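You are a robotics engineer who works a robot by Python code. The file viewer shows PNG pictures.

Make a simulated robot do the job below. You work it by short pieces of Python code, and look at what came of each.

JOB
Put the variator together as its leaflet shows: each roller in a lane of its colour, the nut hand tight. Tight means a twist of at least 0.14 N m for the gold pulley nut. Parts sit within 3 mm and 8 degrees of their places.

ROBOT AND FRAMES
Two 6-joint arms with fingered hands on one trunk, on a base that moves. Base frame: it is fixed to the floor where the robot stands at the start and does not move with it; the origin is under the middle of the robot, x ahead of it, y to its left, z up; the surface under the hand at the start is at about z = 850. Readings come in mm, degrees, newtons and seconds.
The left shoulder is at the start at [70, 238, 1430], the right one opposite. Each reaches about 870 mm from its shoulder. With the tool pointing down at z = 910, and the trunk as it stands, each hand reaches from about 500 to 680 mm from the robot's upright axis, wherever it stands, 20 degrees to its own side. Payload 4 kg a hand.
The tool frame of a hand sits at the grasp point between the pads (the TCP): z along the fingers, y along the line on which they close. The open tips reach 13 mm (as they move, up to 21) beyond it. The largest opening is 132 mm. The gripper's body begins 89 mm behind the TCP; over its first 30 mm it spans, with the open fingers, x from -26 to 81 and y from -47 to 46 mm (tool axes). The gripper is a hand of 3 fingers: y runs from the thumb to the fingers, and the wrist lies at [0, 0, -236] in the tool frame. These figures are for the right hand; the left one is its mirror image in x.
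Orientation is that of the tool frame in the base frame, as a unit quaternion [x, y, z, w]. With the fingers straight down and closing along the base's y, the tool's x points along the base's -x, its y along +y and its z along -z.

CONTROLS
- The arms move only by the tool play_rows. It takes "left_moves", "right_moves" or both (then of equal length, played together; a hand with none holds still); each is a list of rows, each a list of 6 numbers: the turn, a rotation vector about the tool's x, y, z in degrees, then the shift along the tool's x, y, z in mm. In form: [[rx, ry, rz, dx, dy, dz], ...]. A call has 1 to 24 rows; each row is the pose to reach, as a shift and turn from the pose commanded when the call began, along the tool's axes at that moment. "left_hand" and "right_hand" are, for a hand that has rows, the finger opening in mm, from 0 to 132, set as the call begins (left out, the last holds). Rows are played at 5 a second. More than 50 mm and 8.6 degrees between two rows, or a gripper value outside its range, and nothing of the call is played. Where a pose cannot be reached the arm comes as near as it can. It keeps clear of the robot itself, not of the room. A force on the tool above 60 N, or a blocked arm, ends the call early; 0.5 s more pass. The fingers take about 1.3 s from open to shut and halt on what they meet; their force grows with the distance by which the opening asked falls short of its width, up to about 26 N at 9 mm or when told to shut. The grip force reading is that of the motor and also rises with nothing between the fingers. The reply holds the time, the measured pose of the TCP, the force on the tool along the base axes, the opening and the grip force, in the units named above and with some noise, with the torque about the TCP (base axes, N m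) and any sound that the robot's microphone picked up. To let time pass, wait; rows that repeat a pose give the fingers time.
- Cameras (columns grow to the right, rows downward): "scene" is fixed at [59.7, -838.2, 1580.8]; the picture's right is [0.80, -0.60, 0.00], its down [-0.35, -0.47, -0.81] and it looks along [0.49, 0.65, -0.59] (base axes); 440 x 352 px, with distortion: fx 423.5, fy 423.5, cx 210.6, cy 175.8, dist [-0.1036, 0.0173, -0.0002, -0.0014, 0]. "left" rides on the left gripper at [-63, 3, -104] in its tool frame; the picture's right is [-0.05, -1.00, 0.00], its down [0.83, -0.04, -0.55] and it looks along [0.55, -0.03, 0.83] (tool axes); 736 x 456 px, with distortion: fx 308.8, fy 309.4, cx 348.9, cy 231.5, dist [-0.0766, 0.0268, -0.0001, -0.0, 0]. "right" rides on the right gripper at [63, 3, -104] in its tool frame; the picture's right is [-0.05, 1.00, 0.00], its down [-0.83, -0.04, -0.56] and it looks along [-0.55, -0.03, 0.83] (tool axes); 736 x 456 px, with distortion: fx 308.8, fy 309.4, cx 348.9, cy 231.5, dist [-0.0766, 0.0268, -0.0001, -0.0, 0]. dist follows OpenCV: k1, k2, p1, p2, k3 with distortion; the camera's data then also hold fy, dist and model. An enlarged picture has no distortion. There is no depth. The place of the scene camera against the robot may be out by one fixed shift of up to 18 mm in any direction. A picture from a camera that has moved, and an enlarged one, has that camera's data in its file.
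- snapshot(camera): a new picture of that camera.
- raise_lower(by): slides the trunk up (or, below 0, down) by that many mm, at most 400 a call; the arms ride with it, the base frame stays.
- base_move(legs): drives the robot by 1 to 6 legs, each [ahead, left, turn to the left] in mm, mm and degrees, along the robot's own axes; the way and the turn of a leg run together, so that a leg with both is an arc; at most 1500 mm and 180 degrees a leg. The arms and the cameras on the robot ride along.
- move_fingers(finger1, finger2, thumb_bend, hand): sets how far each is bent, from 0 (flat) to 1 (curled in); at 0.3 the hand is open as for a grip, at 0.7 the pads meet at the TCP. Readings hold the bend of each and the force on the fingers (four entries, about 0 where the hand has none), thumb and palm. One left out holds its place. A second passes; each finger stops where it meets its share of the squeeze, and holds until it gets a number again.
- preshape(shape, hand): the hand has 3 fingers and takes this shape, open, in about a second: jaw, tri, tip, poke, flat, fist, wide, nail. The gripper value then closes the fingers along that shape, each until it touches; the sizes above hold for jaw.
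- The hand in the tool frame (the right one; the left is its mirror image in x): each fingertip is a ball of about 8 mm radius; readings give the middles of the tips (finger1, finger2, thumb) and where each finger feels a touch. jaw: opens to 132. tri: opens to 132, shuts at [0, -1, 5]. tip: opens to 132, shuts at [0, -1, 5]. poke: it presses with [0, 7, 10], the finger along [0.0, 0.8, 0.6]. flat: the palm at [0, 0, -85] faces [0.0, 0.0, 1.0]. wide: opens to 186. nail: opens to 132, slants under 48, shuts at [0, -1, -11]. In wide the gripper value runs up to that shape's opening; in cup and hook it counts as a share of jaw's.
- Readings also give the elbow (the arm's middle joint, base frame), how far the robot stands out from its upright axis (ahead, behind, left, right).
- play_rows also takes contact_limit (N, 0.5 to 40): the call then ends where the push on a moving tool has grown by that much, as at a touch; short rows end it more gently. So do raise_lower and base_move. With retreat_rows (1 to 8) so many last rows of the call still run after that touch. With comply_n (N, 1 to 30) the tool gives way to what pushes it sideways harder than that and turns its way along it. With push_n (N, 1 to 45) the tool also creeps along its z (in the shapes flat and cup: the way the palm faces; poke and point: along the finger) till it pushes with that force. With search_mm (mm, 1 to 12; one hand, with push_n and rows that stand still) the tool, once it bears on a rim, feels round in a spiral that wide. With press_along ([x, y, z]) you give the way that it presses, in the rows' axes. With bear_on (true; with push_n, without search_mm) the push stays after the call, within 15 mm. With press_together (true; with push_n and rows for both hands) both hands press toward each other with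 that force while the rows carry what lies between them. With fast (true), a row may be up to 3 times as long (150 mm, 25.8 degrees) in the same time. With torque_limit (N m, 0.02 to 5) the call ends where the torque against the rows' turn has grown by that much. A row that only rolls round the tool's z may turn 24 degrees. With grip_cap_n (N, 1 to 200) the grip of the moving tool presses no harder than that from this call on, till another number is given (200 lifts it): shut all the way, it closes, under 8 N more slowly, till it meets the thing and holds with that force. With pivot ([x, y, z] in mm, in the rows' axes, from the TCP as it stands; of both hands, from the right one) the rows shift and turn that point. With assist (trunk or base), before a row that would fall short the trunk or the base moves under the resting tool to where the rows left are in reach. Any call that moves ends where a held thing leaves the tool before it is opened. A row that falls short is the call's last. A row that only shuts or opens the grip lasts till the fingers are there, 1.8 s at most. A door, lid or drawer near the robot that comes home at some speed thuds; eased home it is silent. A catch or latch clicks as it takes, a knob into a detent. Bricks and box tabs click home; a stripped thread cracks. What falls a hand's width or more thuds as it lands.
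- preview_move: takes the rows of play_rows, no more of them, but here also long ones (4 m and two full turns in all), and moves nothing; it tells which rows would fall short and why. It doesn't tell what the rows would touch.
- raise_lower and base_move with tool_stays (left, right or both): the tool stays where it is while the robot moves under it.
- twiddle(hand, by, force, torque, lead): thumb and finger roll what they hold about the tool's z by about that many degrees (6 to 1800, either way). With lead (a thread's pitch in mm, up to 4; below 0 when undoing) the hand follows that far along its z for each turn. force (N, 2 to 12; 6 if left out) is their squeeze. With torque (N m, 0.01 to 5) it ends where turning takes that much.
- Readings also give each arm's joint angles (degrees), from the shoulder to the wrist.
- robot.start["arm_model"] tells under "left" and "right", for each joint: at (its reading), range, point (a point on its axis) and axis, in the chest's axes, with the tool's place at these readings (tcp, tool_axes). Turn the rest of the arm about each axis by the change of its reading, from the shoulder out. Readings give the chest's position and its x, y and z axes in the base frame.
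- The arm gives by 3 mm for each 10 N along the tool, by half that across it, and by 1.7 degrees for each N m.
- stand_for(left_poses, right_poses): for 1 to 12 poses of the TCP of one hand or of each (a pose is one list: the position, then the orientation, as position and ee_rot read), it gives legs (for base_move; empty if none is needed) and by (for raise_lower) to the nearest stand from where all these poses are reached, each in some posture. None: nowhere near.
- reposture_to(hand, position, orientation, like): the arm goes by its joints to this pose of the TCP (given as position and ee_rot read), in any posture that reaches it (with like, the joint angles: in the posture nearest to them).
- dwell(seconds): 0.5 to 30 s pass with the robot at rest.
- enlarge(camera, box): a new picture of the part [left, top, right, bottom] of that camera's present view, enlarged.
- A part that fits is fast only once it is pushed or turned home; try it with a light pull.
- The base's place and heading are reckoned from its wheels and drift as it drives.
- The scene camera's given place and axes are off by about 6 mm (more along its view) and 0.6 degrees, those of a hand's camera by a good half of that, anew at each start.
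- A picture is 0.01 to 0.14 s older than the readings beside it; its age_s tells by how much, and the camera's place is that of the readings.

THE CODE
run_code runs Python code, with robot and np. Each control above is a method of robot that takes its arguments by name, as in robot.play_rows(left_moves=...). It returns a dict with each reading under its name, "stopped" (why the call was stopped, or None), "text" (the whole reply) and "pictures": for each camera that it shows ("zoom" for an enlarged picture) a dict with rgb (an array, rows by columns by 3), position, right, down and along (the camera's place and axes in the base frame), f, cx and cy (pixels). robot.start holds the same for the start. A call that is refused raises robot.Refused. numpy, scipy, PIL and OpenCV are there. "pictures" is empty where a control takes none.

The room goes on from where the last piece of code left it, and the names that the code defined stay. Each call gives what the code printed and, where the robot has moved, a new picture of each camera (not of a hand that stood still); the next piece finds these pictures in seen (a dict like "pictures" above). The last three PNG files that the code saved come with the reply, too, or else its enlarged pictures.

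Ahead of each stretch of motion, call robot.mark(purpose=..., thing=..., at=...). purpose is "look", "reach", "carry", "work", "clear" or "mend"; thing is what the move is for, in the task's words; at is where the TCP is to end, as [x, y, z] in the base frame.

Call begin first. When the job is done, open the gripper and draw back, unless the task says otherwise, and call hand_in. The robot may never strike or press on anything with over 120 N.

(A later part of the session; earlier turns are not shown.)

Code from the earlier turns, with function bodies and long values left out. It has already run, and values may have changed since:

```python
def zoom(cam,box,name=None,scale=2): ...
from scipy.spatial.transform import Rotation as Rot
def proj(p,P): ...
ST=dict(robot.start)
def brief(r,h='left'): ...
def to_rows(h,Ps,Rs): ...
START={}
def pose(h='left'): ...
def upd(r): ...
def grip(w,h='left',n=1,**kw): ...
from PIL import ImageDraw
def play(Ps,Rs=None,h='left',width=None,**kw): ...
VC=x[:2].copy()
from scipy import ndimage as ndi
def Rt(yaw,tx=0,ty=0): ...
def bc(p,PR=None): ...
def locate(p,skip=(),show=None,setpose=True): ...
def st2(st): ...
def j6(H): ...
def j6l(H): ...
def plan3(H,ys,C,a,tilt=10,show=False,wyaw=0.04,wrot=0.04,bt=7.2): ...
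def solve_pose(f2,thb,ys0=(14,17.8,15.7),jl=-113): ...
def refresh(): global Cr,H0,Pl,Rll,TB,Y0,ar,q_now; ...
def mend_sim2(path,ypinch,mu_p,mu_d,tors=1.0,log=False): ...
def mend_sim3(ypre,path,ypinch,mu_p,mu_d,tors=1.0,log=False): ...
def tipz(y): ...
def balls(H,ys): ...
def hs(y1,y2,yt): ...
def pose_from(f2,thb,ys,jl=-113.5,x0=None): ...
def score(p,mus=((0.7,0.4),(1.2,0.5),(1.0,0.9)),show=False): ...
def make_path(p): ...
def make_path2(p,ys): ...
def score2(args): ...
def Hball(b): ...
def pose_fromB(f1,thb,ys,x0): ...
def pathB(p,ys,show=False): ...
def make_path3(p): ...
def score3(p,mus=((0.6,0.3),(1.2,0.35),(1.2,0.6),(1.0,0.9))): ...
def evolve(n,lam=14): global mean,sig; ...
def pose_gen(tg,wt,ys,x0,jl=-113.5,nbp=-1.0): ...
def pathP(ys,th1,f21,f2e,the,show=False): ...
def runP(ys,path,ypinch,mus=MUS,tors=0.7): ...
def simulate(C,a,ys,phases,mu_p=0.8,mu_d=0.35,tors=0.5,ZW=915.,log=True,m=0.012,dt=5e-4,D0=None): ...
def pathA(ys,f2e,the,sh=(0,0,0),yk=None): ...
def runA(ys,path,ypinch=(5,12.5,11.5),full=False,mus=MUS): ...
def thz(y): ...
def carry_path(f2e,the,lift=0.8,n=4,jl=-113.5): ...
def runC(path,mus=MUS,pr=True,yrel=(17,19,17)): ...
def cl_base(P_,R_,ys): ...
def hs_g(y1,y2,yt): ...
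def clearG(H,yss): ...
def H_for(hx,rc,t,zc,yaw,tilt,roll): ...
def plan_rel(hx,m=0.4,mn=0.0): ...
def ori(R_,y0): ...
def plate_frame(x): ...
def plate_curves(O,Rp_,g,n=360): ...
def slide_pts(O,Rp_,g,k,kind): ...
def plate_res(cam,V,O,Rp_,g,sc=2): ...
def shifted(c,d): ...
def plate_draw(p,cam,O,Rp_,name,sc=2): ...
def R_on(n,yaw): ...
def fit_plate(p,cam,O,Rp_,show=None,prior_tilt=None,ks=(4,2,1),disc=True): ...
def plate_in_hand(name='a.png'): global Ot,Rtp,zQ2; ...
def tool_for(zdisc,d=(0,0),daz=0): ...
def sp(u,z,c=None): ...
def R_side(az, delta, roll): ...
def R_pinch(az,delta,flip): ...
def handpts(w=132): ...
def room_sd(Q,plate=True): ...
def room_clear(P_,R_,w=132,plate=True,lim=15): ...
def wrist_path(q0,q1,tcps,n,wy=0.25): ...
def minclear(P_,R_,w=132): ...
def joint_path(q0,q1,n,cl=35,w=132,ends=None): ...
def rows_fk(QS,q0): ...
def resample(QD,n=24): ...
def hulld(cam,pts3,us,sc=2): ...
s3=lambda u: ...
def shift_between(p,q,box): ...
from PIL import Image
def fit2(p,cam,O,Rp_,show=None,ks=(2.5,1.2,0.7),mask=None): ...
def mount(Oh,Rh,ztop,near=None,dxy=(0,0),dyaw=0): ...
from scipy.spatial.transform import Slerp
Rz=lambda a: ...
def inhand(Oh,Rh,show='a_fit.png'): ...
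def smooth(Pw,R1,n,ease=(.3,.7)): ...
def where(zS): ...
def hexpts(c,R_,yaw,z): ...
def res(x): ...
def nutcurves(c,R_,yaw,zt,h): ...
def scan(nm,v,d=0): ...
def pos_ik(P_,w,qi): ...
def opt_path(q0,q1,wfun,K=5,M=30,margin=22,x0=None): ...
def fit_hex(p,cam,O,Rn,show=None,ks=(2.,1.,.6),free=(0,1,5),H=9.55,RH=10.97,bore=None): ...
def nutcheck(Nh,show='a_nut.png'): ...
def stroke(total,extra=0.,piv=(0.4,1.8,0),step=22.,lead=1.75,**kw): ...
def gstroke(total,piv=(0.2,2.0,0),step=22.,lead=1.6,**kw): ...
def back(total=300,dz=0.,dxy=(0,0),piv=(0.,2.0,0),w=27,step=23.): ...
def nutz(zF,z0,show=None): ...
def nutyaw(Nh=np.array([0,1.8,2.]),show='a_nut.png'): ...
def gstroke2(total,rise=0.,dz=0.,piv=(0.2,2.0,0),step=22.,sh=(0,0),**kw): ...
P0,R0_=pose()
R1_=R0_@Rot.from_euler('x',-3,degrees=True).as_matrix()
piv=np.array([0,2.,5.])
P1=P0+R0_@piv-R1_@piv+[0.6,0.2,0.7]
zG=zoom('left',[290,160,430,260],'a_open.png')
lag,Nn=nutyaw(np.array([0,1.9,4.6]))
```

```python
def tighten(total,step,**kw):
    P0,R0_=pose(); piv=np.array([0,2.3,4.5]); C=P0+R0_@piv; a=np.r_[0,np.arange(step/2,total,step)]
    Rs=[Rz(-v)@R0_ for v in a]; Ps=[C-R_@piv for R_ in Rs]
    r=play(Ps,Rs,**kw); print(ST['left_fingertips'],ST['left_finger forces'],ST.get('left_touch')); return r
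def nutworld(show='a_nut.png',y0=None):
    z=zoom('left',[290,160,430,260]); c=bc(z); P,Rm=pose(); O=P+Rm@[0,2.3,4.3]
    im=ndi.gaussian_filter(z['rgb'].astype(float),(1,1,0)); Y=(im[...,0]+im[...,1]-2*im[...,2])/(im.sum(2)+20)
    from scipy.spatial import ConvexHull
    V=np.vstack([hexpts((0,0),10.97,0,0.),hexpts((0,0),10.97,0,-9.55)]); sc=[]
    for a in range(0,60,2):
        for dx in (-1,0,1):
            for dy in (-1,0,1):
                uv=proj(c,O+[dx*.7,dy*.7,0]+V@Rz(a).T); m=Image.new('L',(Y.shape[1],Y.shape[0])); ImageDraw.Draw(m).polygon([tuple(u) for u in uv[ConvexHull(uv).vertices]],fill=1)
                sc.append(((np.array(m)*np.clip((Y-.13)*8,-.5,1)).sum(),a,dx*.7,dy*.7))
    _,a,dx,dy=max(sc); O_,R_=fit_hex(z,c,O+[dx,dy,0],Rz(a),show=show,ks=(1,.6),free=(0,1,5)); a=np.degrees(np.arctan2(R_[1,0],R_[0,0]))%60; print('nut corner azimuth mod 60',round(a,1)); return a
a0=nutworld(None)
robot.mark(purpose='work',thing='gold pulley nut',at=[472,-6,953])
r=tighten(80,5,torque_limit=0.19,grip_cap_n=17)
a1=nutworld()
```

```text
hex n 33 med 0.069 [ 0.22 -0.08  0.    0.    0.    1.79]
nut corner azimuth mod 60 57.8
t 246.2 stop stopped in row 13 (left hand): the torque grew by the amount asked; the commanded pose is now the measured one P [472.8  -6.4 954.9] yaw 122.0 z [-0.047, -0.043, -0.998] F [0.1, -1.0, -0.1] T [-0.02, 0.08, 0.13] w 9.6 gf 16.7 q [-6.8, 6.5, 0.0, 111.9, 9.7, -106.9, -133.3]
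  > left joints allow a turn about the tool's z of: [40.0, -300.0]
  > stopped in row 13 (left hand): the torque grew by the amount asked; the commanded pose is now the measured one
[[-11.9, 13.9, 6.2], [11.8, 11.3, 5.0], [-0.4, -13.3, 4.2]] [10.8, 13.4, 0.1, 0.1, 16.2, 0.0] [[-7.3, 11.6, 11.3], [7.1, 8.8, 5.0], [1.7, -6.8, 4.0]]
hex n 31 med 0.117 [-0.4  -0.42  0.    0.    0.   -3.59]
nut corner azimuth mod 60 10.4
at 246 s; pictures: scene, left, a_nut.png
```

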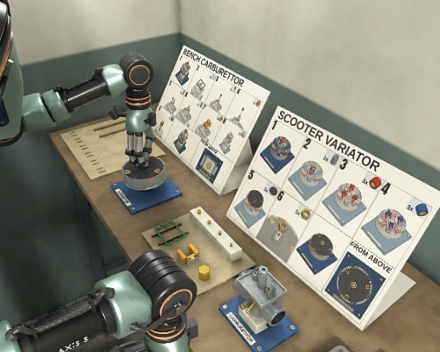

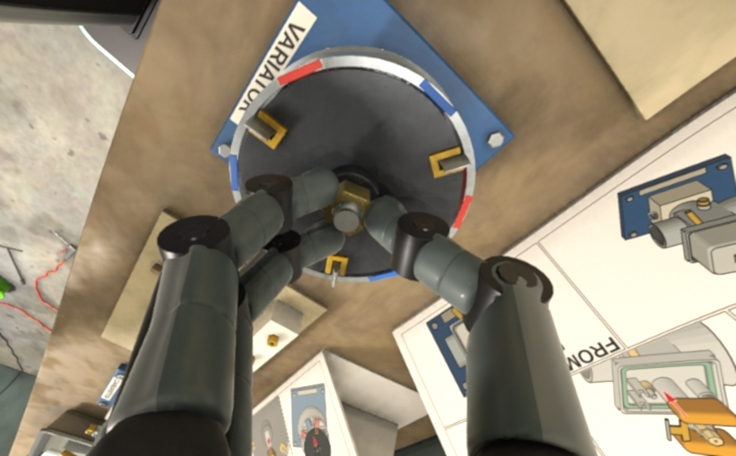

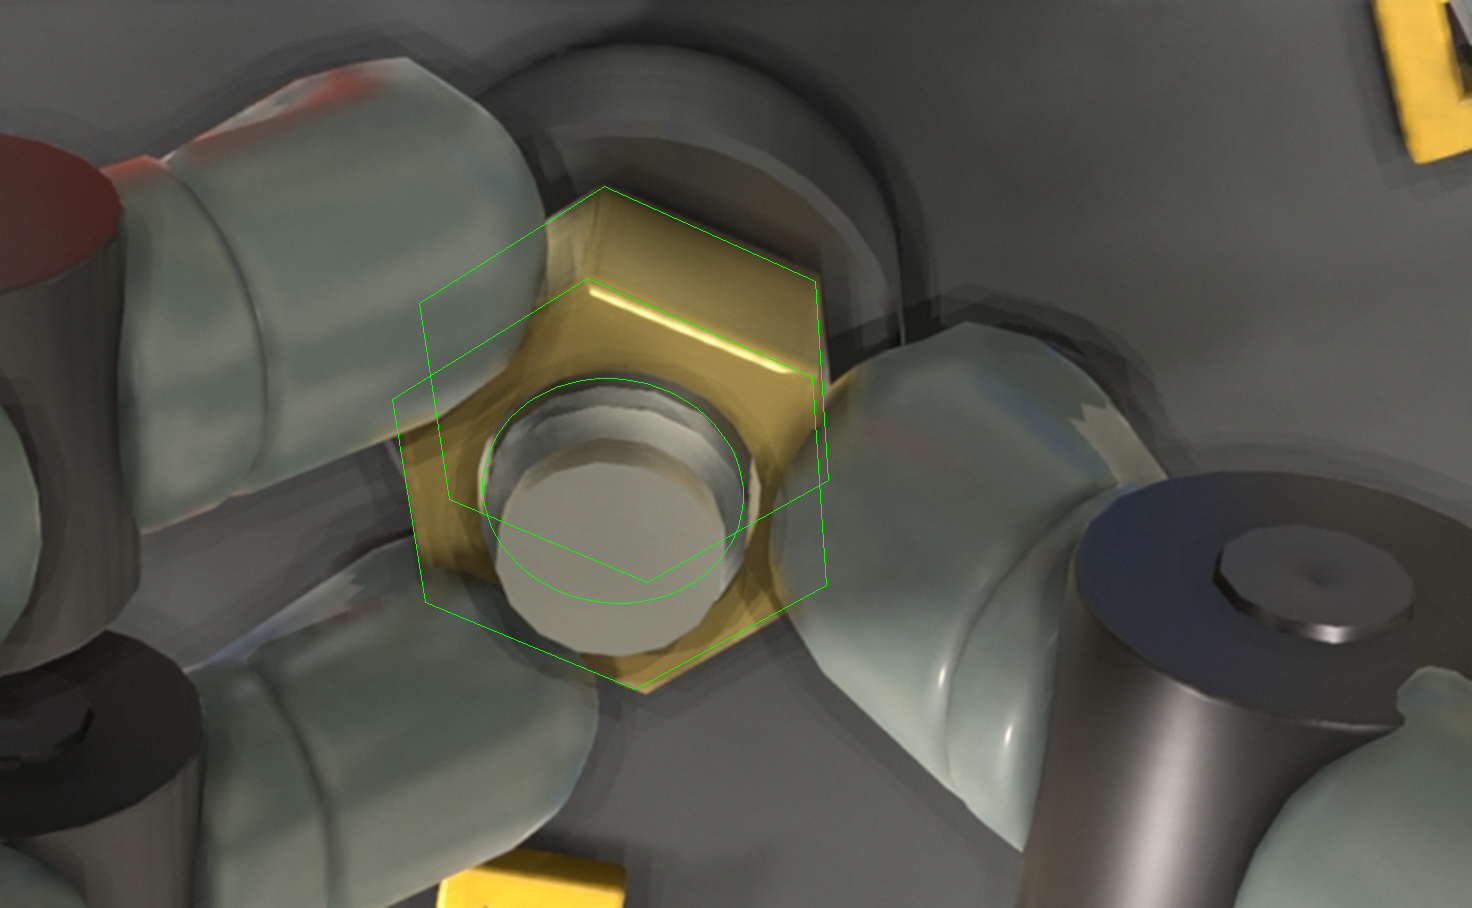

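```python
P0,R0_=pose(); piv=np.array([0,2.8,4.5]); C=P0+R0_@piv; a=np.r_[np.arange(1.5,34,3.5)]
Rs=[Rz(-v)@R0_ for v in a]; Ps=[C-R_@piv+[0,0,min(1.,v/6)] for R_,v in zip(Rs,a)]
robot.mark(purpose='work',thing='gold pulley nut',at=[472,-7,955])
r=play(Ps,Rs,torque_limit=0.12); print(ST['left_fingertips'],ST['left_finger forces'],ST.get('left_touch'))
a2=nutworld()
```

```text
t 247.5 stop stopped in row 4 (left hand): the torque grew by the amount asked; the commanded pose is now the measured one P [472.3  -6.9 953.2] yaw 113.9 z [-0.056, -0.035, -0.998] F [-0.5, -1.4, -0.5] T [-0.04, 0.1, 0.23] w 10.0 gf 16.8 q [-6.3, 6.0, 0.0, 111.5, 9.1, -107.5, -141.7]
  > left joints allow a turn about the tool's z of: [30.0, -310.0]
  > stopped in row 4 (left hand): the torque grew by the amount asked; the commanded pose is now the measured one
[[-11.5, 15.4, 5.7], [11.8, 11.3, 5.0], [-0.4, -13.3, 4.2]] [11.1, 13.3, 0.0, 0.0, 18.2, 0.0] [[-7.1, 12.5, 13.0], [6.4, 9.1, 5.5], [0.2, -7.2, 4.2]]
hex n 32 med 0.127 [-0.79  0.09  0.    0.    0.   -3.19]
nut corner azimuth mod 60 6.8
at 248 s; pictures: scene, left, a_nut.png
```

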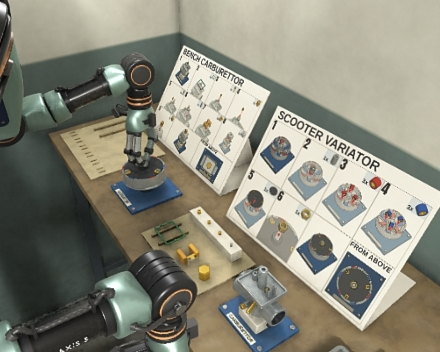

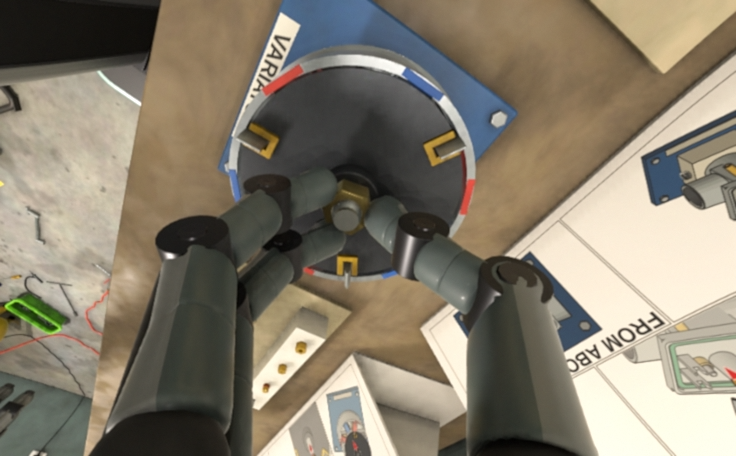

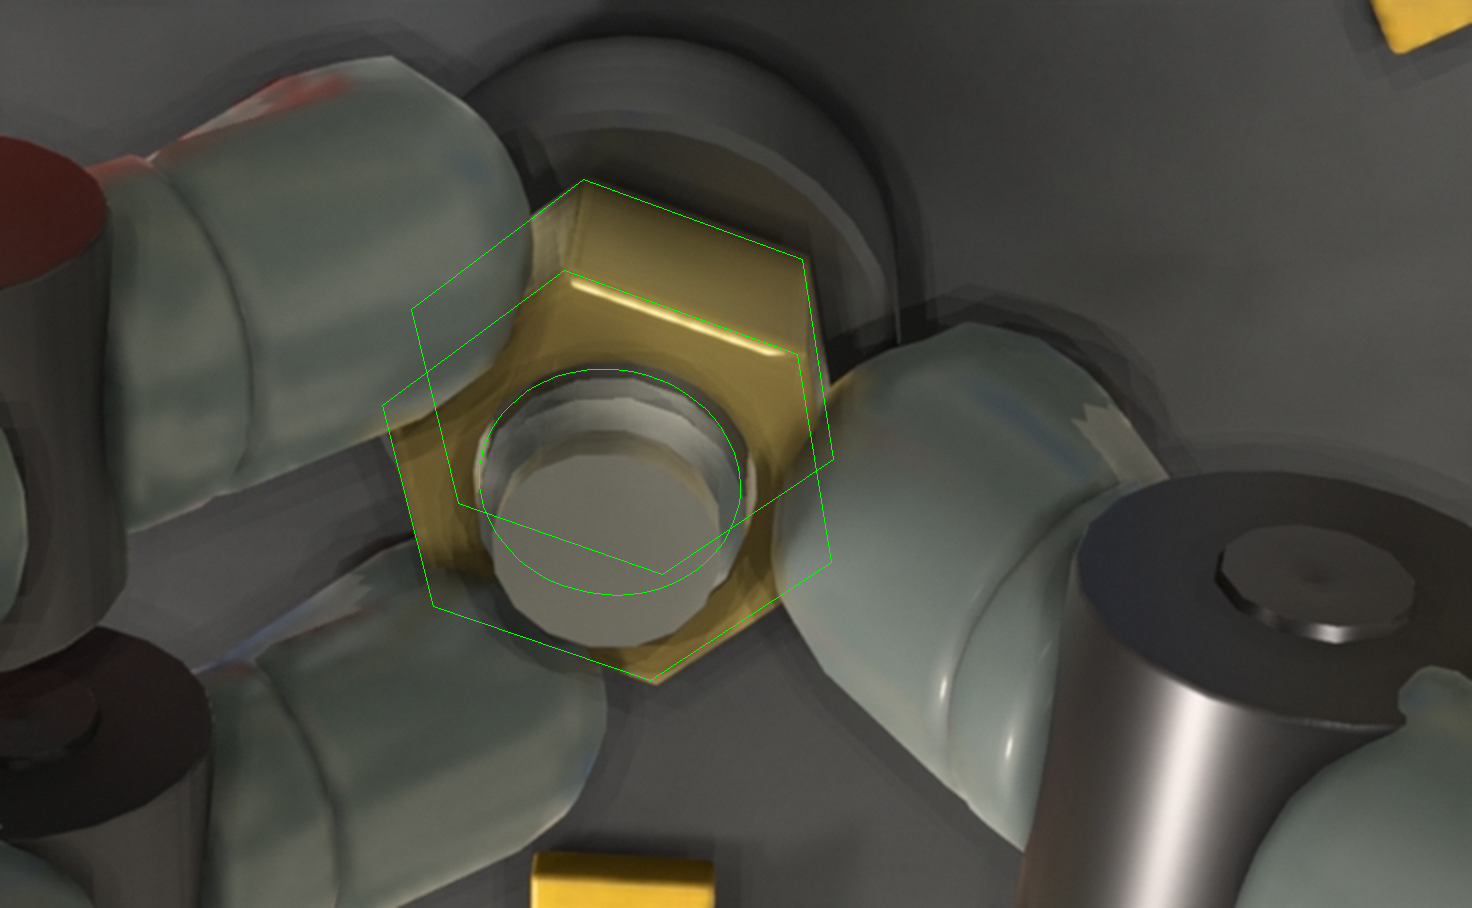

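```python
zD=zoom('left',[190,0,550,330]); PL=locate(zD,skip=range(6),setpose=False); NT=np.r_[VC[:2],949.9]; print(PL[0],'nut top in hand',(PL[1].T@(NT-PL[0])).round(2))
P0,R0_=pose(); Nnow=PL[1].T@(NT-PL[0]); C=P0+R0_@Nnow
R1_=Rt(186.8,-4.5,-1.5); want=np.array([0,2.0,5.3]); print('change in hand',(want-Nnow).round(2))
u=np.cumsum([.5]+[1]*9+[.5]); u=u/u[-1]; sl=Slerp([0,1],Rot.from_matrix([R0_,R1_]))
Rs=[R0_]+[sl(v).as_matrix() for v in u]; Ps=[P0]+[C-R_@(Nnow+(want-Nnow)*v) for R_,v in zip(Rs[1:],u)]
print(robot.preview_move(left_moves=to_rows('left',Ps,Rs))['text'][:120])
robot.mark(purpose='work',thing='gold pulley nut',at=Ps[-1].round().tolist())
r=play(Ps,Rs,width=24)
zD=zoom('left',[190,0,550,330]); PL=locate(zD,skip=range(6),setpose=False); print(PL[0],'nut top in hand',(PL[1].T@(NT-PL[0])).round(2))
a3=nutworld()
zG=zoom('scene',[131,150,157,171]); Image.fromarray(zG['rgb']).resize((1320,1066),Image.LANCZOS).save('a_gap.png')
```

```text
locate n 66 med mm 0.115 corr [1.37, 0.19, -0.26, 0.05, -0.56, 0.04]
[473.67  -6.71 952.94] nut top in hand [-1.54  3.51  3.22]
change in hand [ 1.54 -1.51  2.08]
every row is in reach
left fingertips at the last pose, as now bent (base frame): [[459.0, -21.0, 952.0], [482.0, -14.0,
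t 251.1 stop None P [467.6  -3.9 957.6] yaw -173.7 z [-0.004, -0.078, -0.997] F [0.5, -0.4, 0.4] T [-0.02, 0.01, -0.04] w 25.4 gf 0.2 q [-9.6, 9.0, 0.0, 114.7, 13.7, -103.9, -67.3]
  > left joints allow a turn about the tool's z of: [100.0, -240.0]
locate n 65 med mm 0.157 corr [0.82, 0.23, -2.02, 0.06, -0.06, -0.05]
[468.42  -3.67 955.58] nut top in hand [0.98 2.84 5.91]
hex n 56 med 0.082 [-0.25 -0.37  0.    0.    0.   -0.53]
nut corner azimuth mod 60 9.5
at 251 s; pictures: scene, left, a_nut.png, a_gap.png
```

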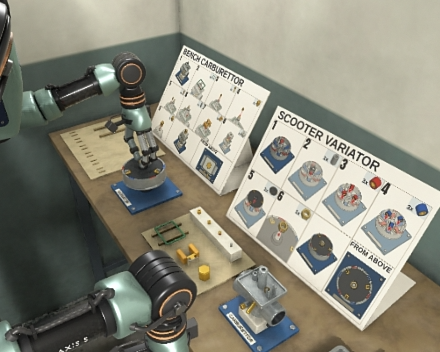

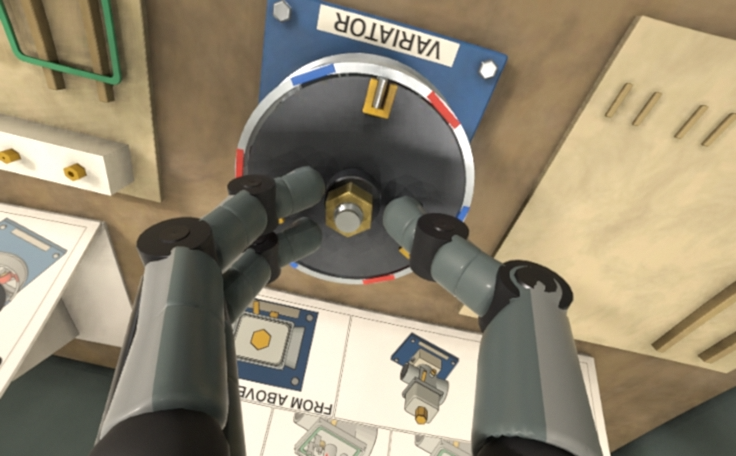

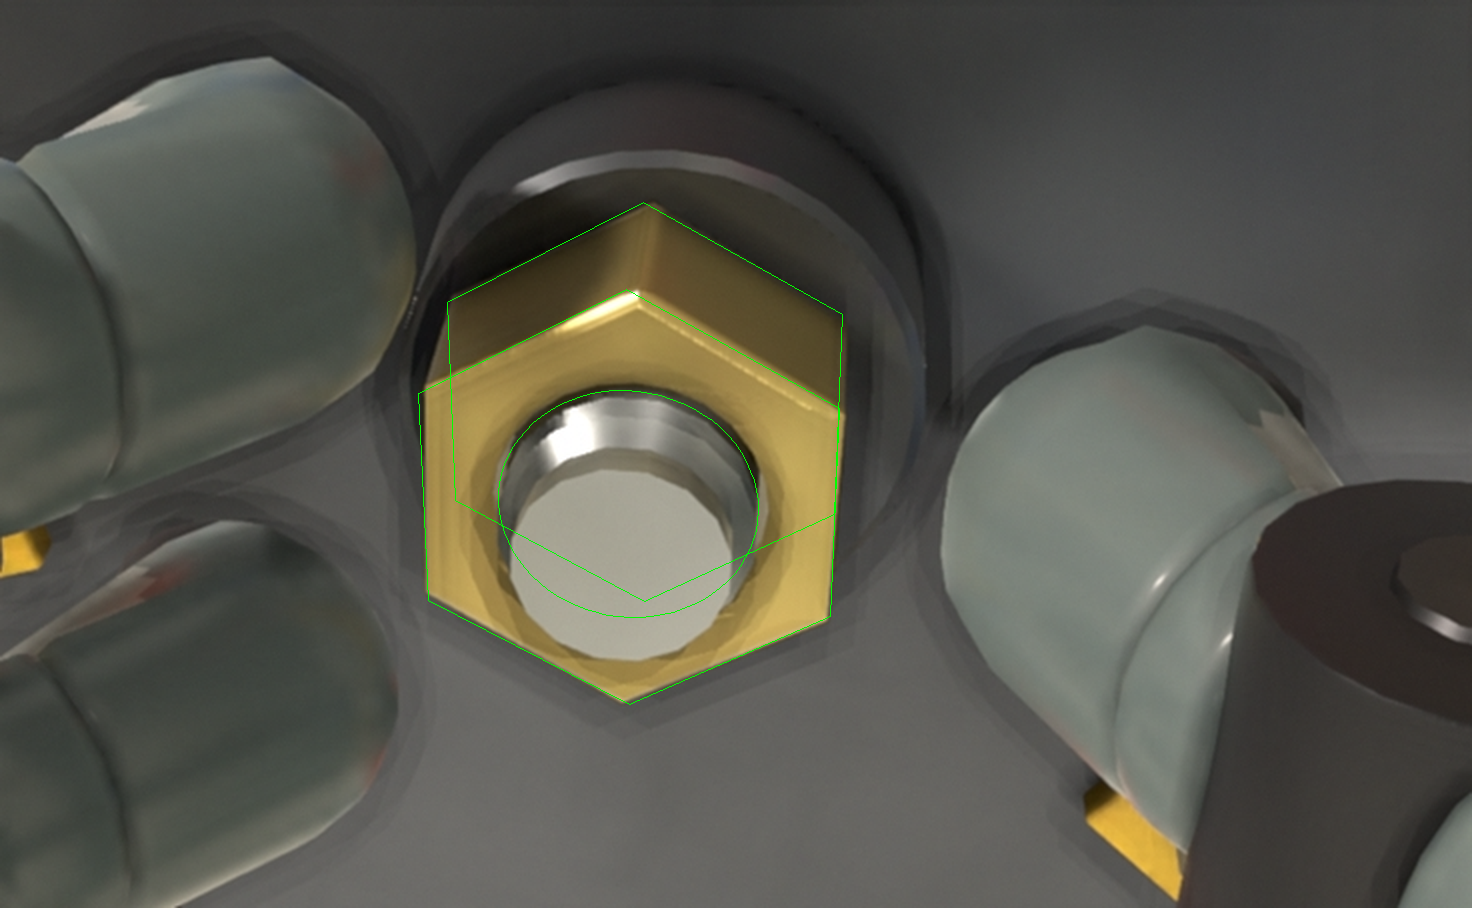

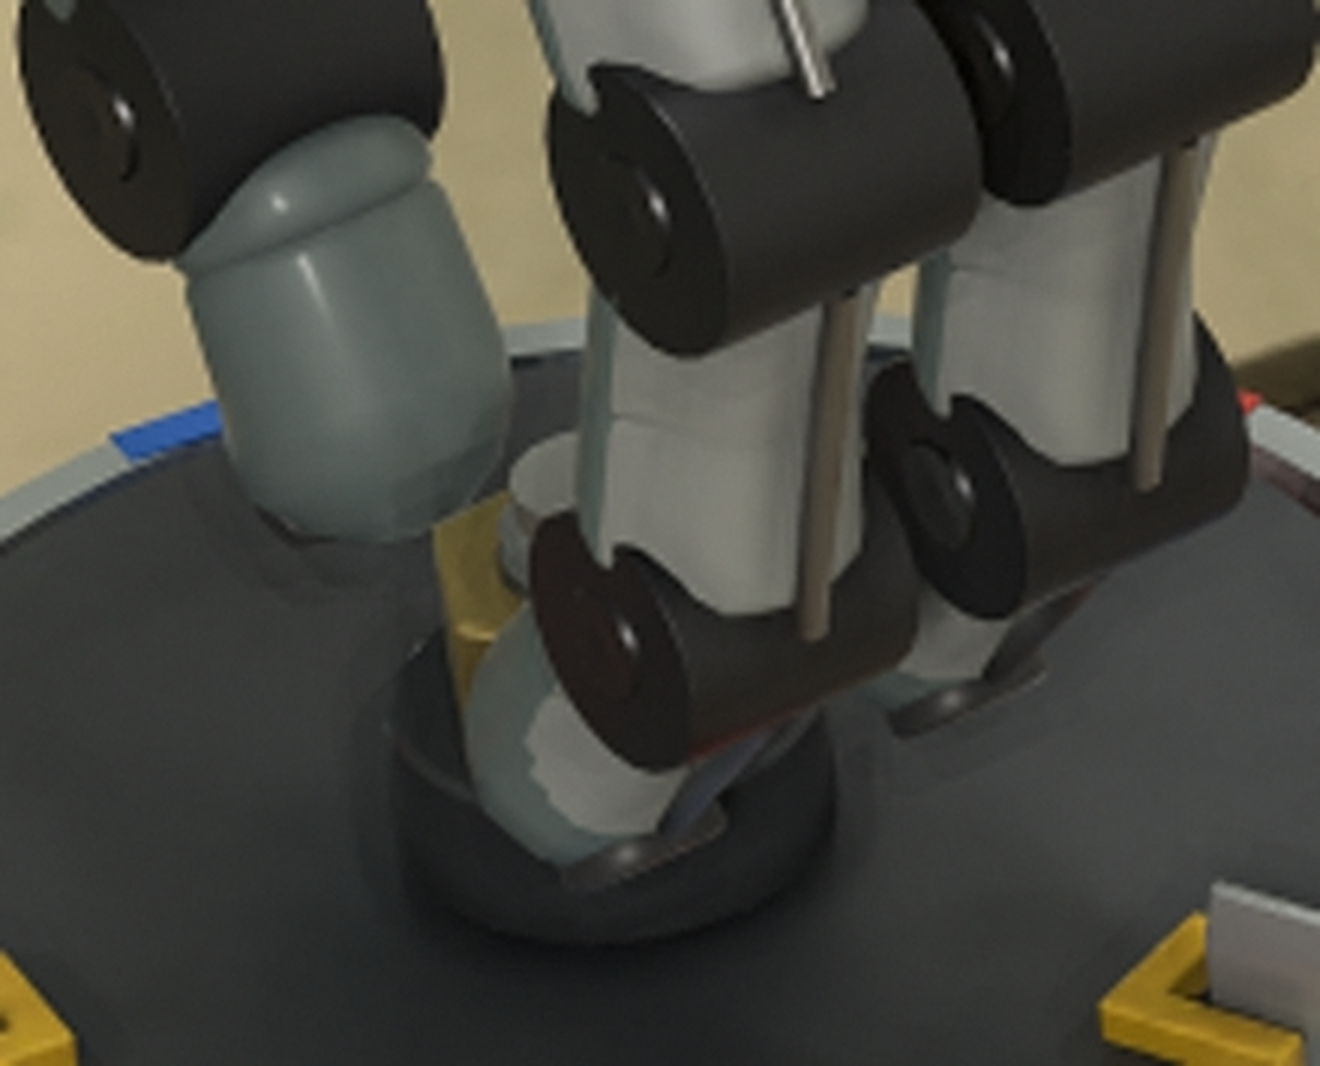

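```python
robot.mark(purpose='work',thing='gold pulley nut',at=[469,-4,955])
r=upd(robot.play_rows(left_moves=[[0,0,0,.8,.7,.7]]*4,left_hand=0.,grip_cap_n=17)); brief(r); print(ST['left_fingertips'],ST['left_finger forces'],ST.get('left_touch'))
zD=zoom('left',[190,0,550,330]); PL=locate(zD,skip=range(6),setpose=False); Nnow=PL[1].T@(NT-PL[0]); print(PL[0],'nut top in hand',Nnow.round(2))
a4=nutworld()
```

```text
t 252.3 stop None P [470.9  -3.4 955.3] yaw -173.8 z [-0.006, -0.076, -0.997] F [-1.6, 1.9, 0.8] T [-0.01, 0.01, 0.07] w 12.4 gf 15.6 q [-9.4, 8.9, 0.0, 114.4, 13.6, -103.8, -67.6]
  > left joints allow a turn about the tool's z of: [100.0, -240.0]
[[-12.1, 12.9, 4.9], [11.9, 13.3, 4.1], [0.6, -13.1, 3.4]] [6.3, 4.4, 0.1, 0.1, 11.4, 0.0] [[-7.1, 9.4, 6.0], [6.3, 11.7, 6.6], [0.7, -7.0, 3.7]]
locate n 69 med mm 0.144 corr [-1.69, -0.3, -1.05, 0.03, -0.0, -0.04]
[469.21  -3.7  954.25] nut top in hand [0.2  2.83 4.57]
hex n 29 med 0.034 [ 0.5  -0.37  0.    0.    0.    6.81]
nut corner azimuth mod 60 6.8
at 252 s; pictures: scene, left, a_nut.png
```

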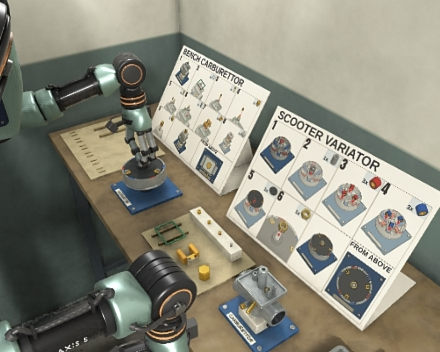

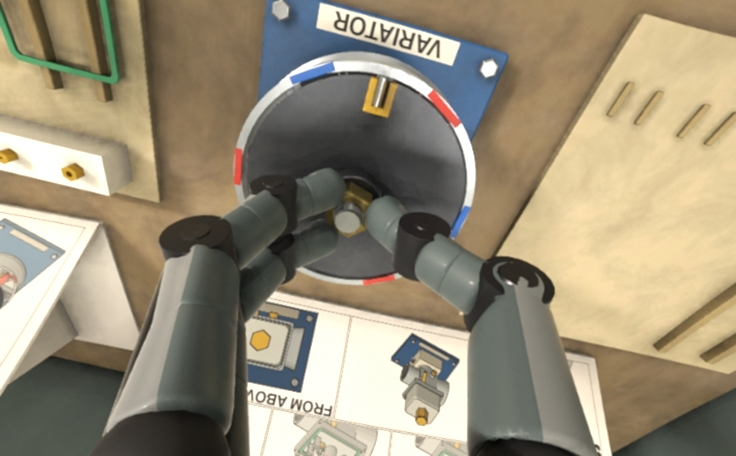

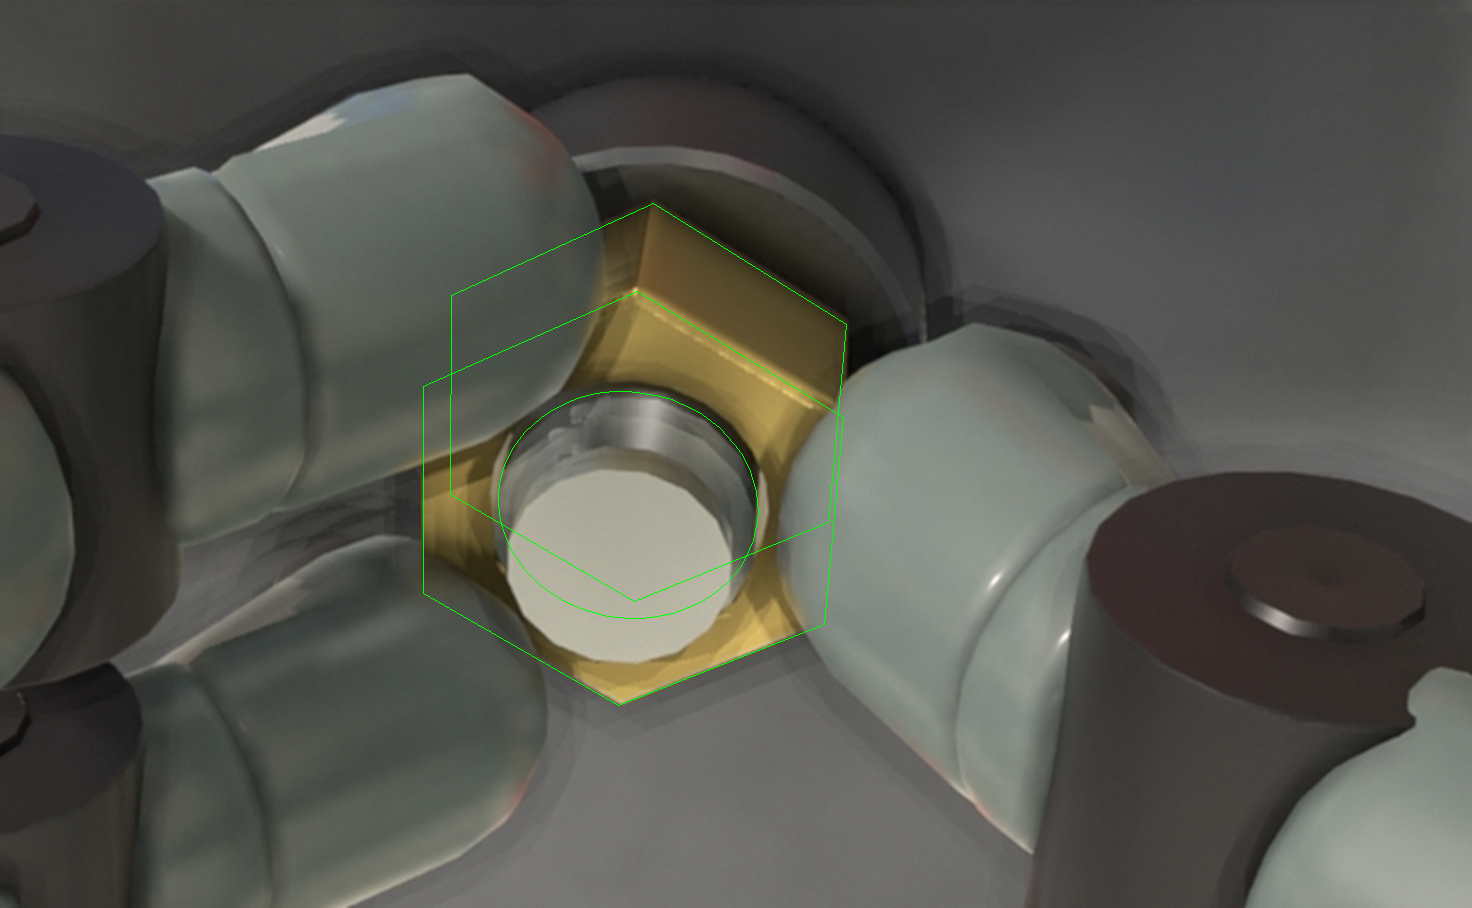

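```python
P0,R0_=pose(); piv=np.array([0.2,2.8,4.8]); C=P0+R0_@piv; a=np.arange(2,90,4.)
Rs=[Rz(-v)@R0_ for v in a]; Ps=[C-R_@piv for R_ in Rs]
robot.mark(purpose='work',thing='gold pulley nut',at=[471,-5,955])
r=play(Ps,Rs,torque_limit=0.15); print(ST['left_fingertips'],ST['left_finger forces'],ST.get('left_touch'))
a5=nutworld()
```

```text
t 259.0 stop None P [474.8  -8.4 960.5] yaw 100.6 z [-0.073, -0.007, -0.997] F [0.7, 0.4, 9.7] T [0.04, -0.03, 0.1] w 9.7 gf 16.5 q [-4.6, 4.3, 0.0, 110.9, 5.9, -110.3, -156.0]
  > left joints allow a turn about the tool's z of: [10.0, -320.0]
[[-12.3, 13.1, 5.6], [12.0, 8.4, 2.0], [-0.5, -6.7, 1.3]] [10.2, 10.9, 0.1, 0.0, 19.1, 0.0] [[-7.8, 11.0, 12.9], [7.3, 4.7, 11.4], [0.1, -6.8, 10.8]]
hex n 14 med 0.035 [ 0.06 -0.44  0.    0.    0.    3.49]
nut corner azimuth mod 60 55.5
at 259 s; pictures: scene, left, a_nut.png
```

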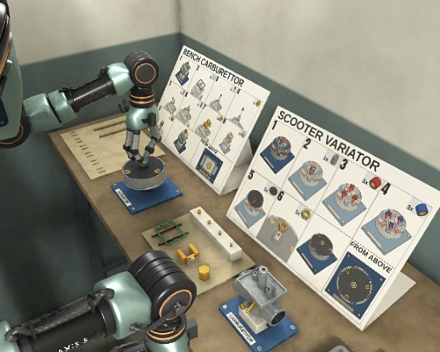

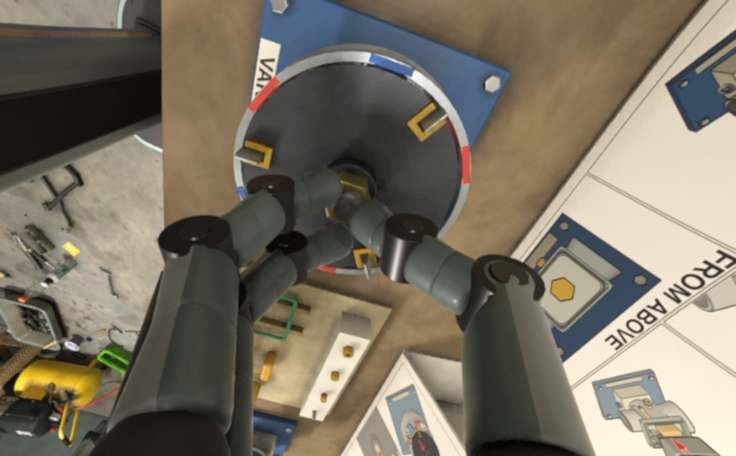

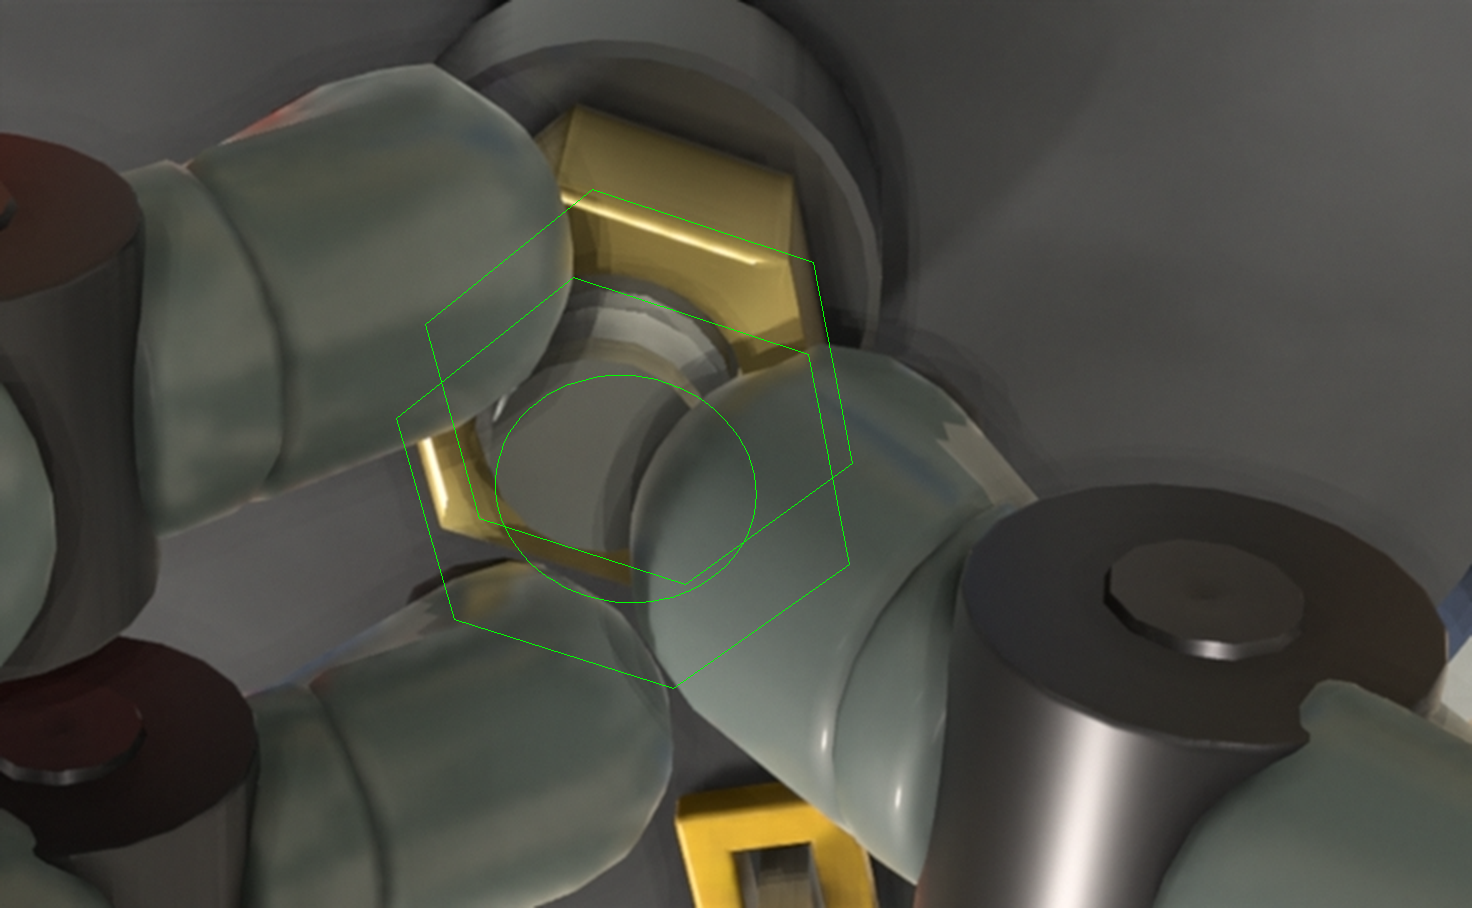

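```python
Pc,Rc=Ps[-1],Rs[-1]; START['left']=(Pc,Rc); pv0=piv.copy()
R1_=Rt(174.8,-4.5,-1.5); want=pv0+[0.2,-0.5,-0.9]
u=np.cumsum([.5]+[1]*9+[.5]); u=u/u[-1]; sl=Slerp([0,1],Rot.from_matrix([Rc,R1_]))
Rs=[Rc,Rc]+[sl(v).as_matrix() for v in u]; Ps=[Pc+[0,0,2.5],Pc+[0,0,2.5]]+[C-R_@(pv0+(want-pv0)*v)+[0,0,2.5*max(0,1-1.5*v)] for R_,v in zip(Rs[2:],u)]
robot.mark(purpose='mend',thing='gold pulley nut',at=Ps[-1].round().tolist())
r=play(Ps,Rs,width=25)
def nutpose(n=3):
    o=[]
    for i in range(n):
        zD=zoom('left',[190+4*i,0,550+4*i,330]); PL=locate(zD,skip=range(6),setpose=False); o.append(PL[1].T@(NT-PL[0]))
    print('nut top in hand',np.round(o,2).tolist()); return np.mean(o,0)
Nnow=nutpose(); a6=nutworld()
```

```text
t 262.1 stop None P [470.   -5.  954.9] yaw 175.0 z [-0.037, -0.076, -0.996] F [0.5, -1.2, 0.0] T [0.01, -0.01, 0.0] w 25.7 gf 0.0 q [-8.0, 8.8, 0.0, 113.0, 14.0, -105.5, -78.9]
  > left joints allow a turn about the tool's z of: [90.0, -250.0]
locate n 65 med mm 0.146 corr [-0.06, 0.5, -1.15, 0.02, 0.0, -0.09]
locate n 65 med mm 0.152 corr [-0.03, 0.53, -1.14, 0.04, 0.04, -0.1]
locate n 65 med mm 0.122 corr [-0.04, 0.48, -1.2, 0.05, 0.01, -0.09]
nut top in hand [[0.08, 2.04, 4.02], [0.06, 2.07, 4.04], [0.06, 2.03, 3.97]]
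hex n 56 med 0.147 [ 0.03 -0.25  0.    0.    0.   -1.3 ]
nut corner azimuth mod 60 54.7
at 262 s; pictures: scene, left, a_nut.png
```

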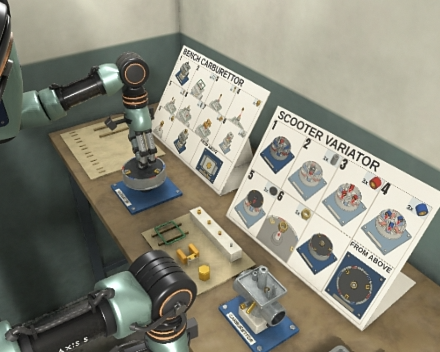

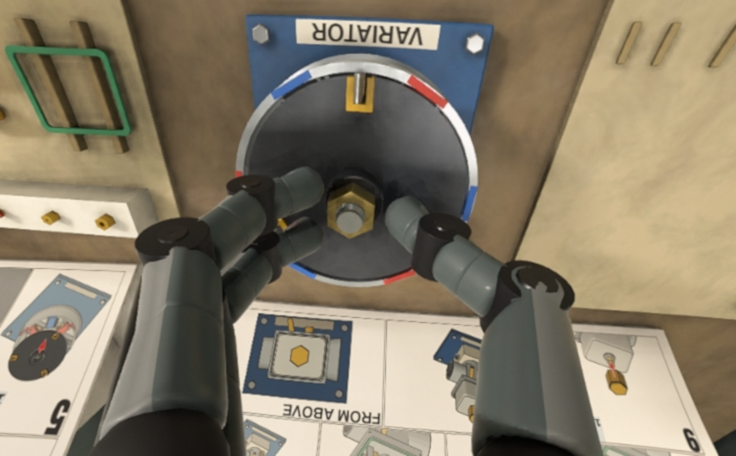

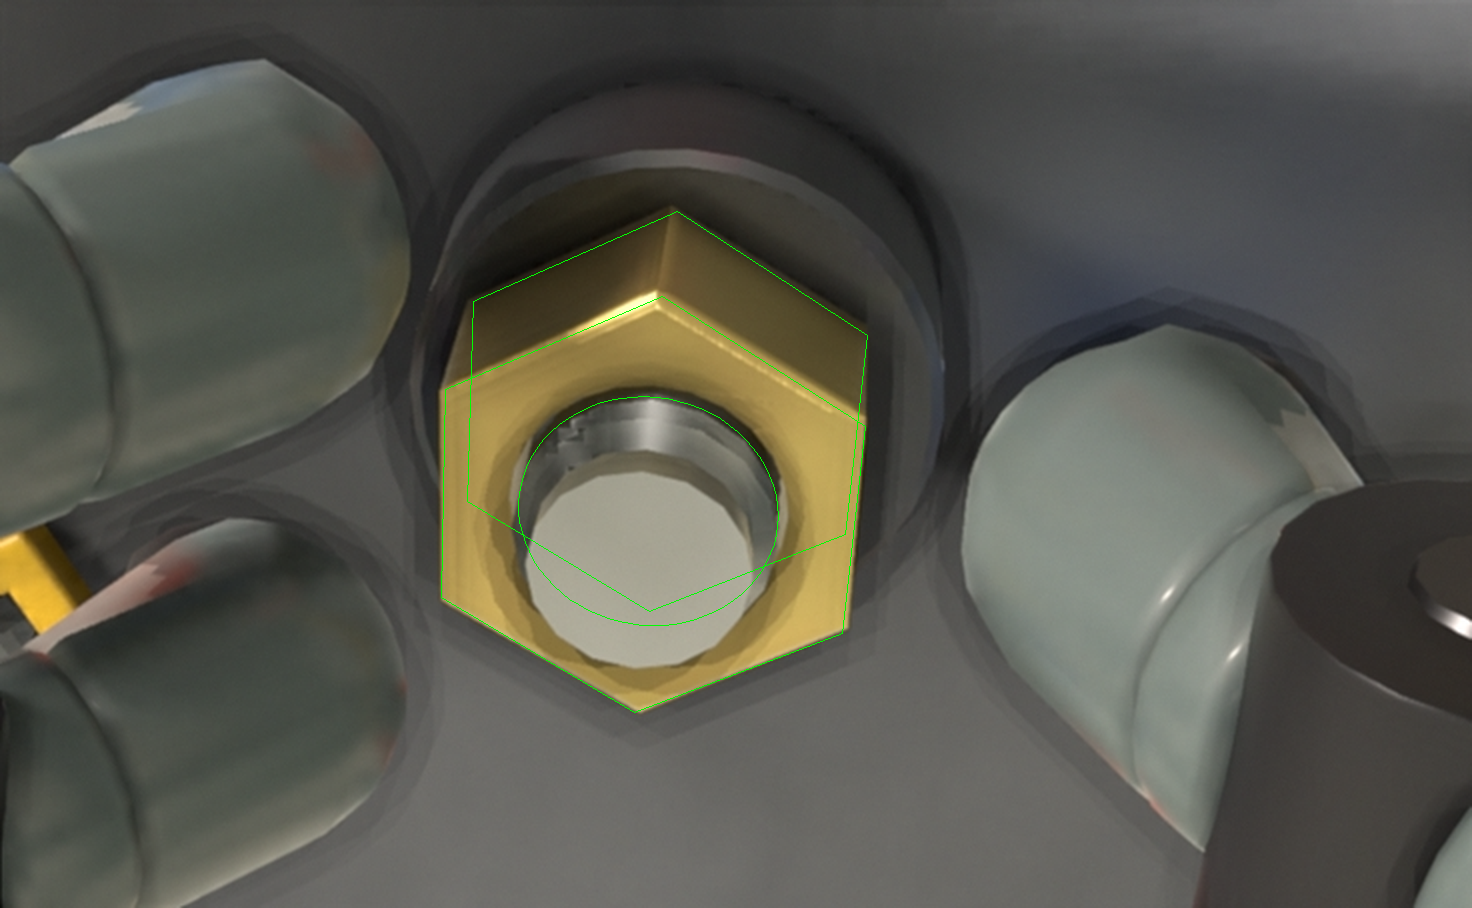

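```python
robot.mark(purpose='work',thing='gold pulley nut',at=[470,-5,953])
r=upd(robot.play_rows(left_moves=[[0,0,0,0,0,.5]]*4,left_hand=0.,grip_cap_n=18)); brief(r); print(ST['left_fingertips'],ST['left_finger forces'],ST.get('left_touch'))
Nnow=nutpose(2); a6=nutworld()
```

```text
t 263.4 stop None P [469.3  -2.9 954.7] yaw 174.9 z [-0.037, -0.076, -0.996] F [0.7, 2.2, 0.0] T [0.01, 0.0, 0.01] w 10.6 gf 12.6 q [-8.1, 8.7, 0.0, 113.0, 13.9, -105.4, -79.0]
  > left joints allow a turn about the tool's z of: [90.0, -250.0]
[[-12.1, 11.0, 4.7], [12.2, 14.0, 4.9], [-0.5, -14.3, 3.9]] [5.0, 6.6, 0.1, 0.0, 11.9, 0.0] [[-7.5, 7.8, 4.7], [6.6, 10.3, 4.2], [0.1, -7.9, 3.4]]
locate n 68 med mm 0.164 corr [0.25, -1.1, -1.59, 0.07, -0.07, -0.01]
locate n 67 med mm 0.134 corr [0.29, -1.13, -1.62, 0.06, -0.02, -0.03]
nut top in hand [[0.49, 2.55, 3.4], [0.45, 2.53, 3.37]]
hex n 26 med 0.133 [ 0.45 -0.37  0.    0.    0.    5.6 ]
nut corner azimuth mod 60 53.6
at 263 s; pictures: scene, left, a_nut.png
```

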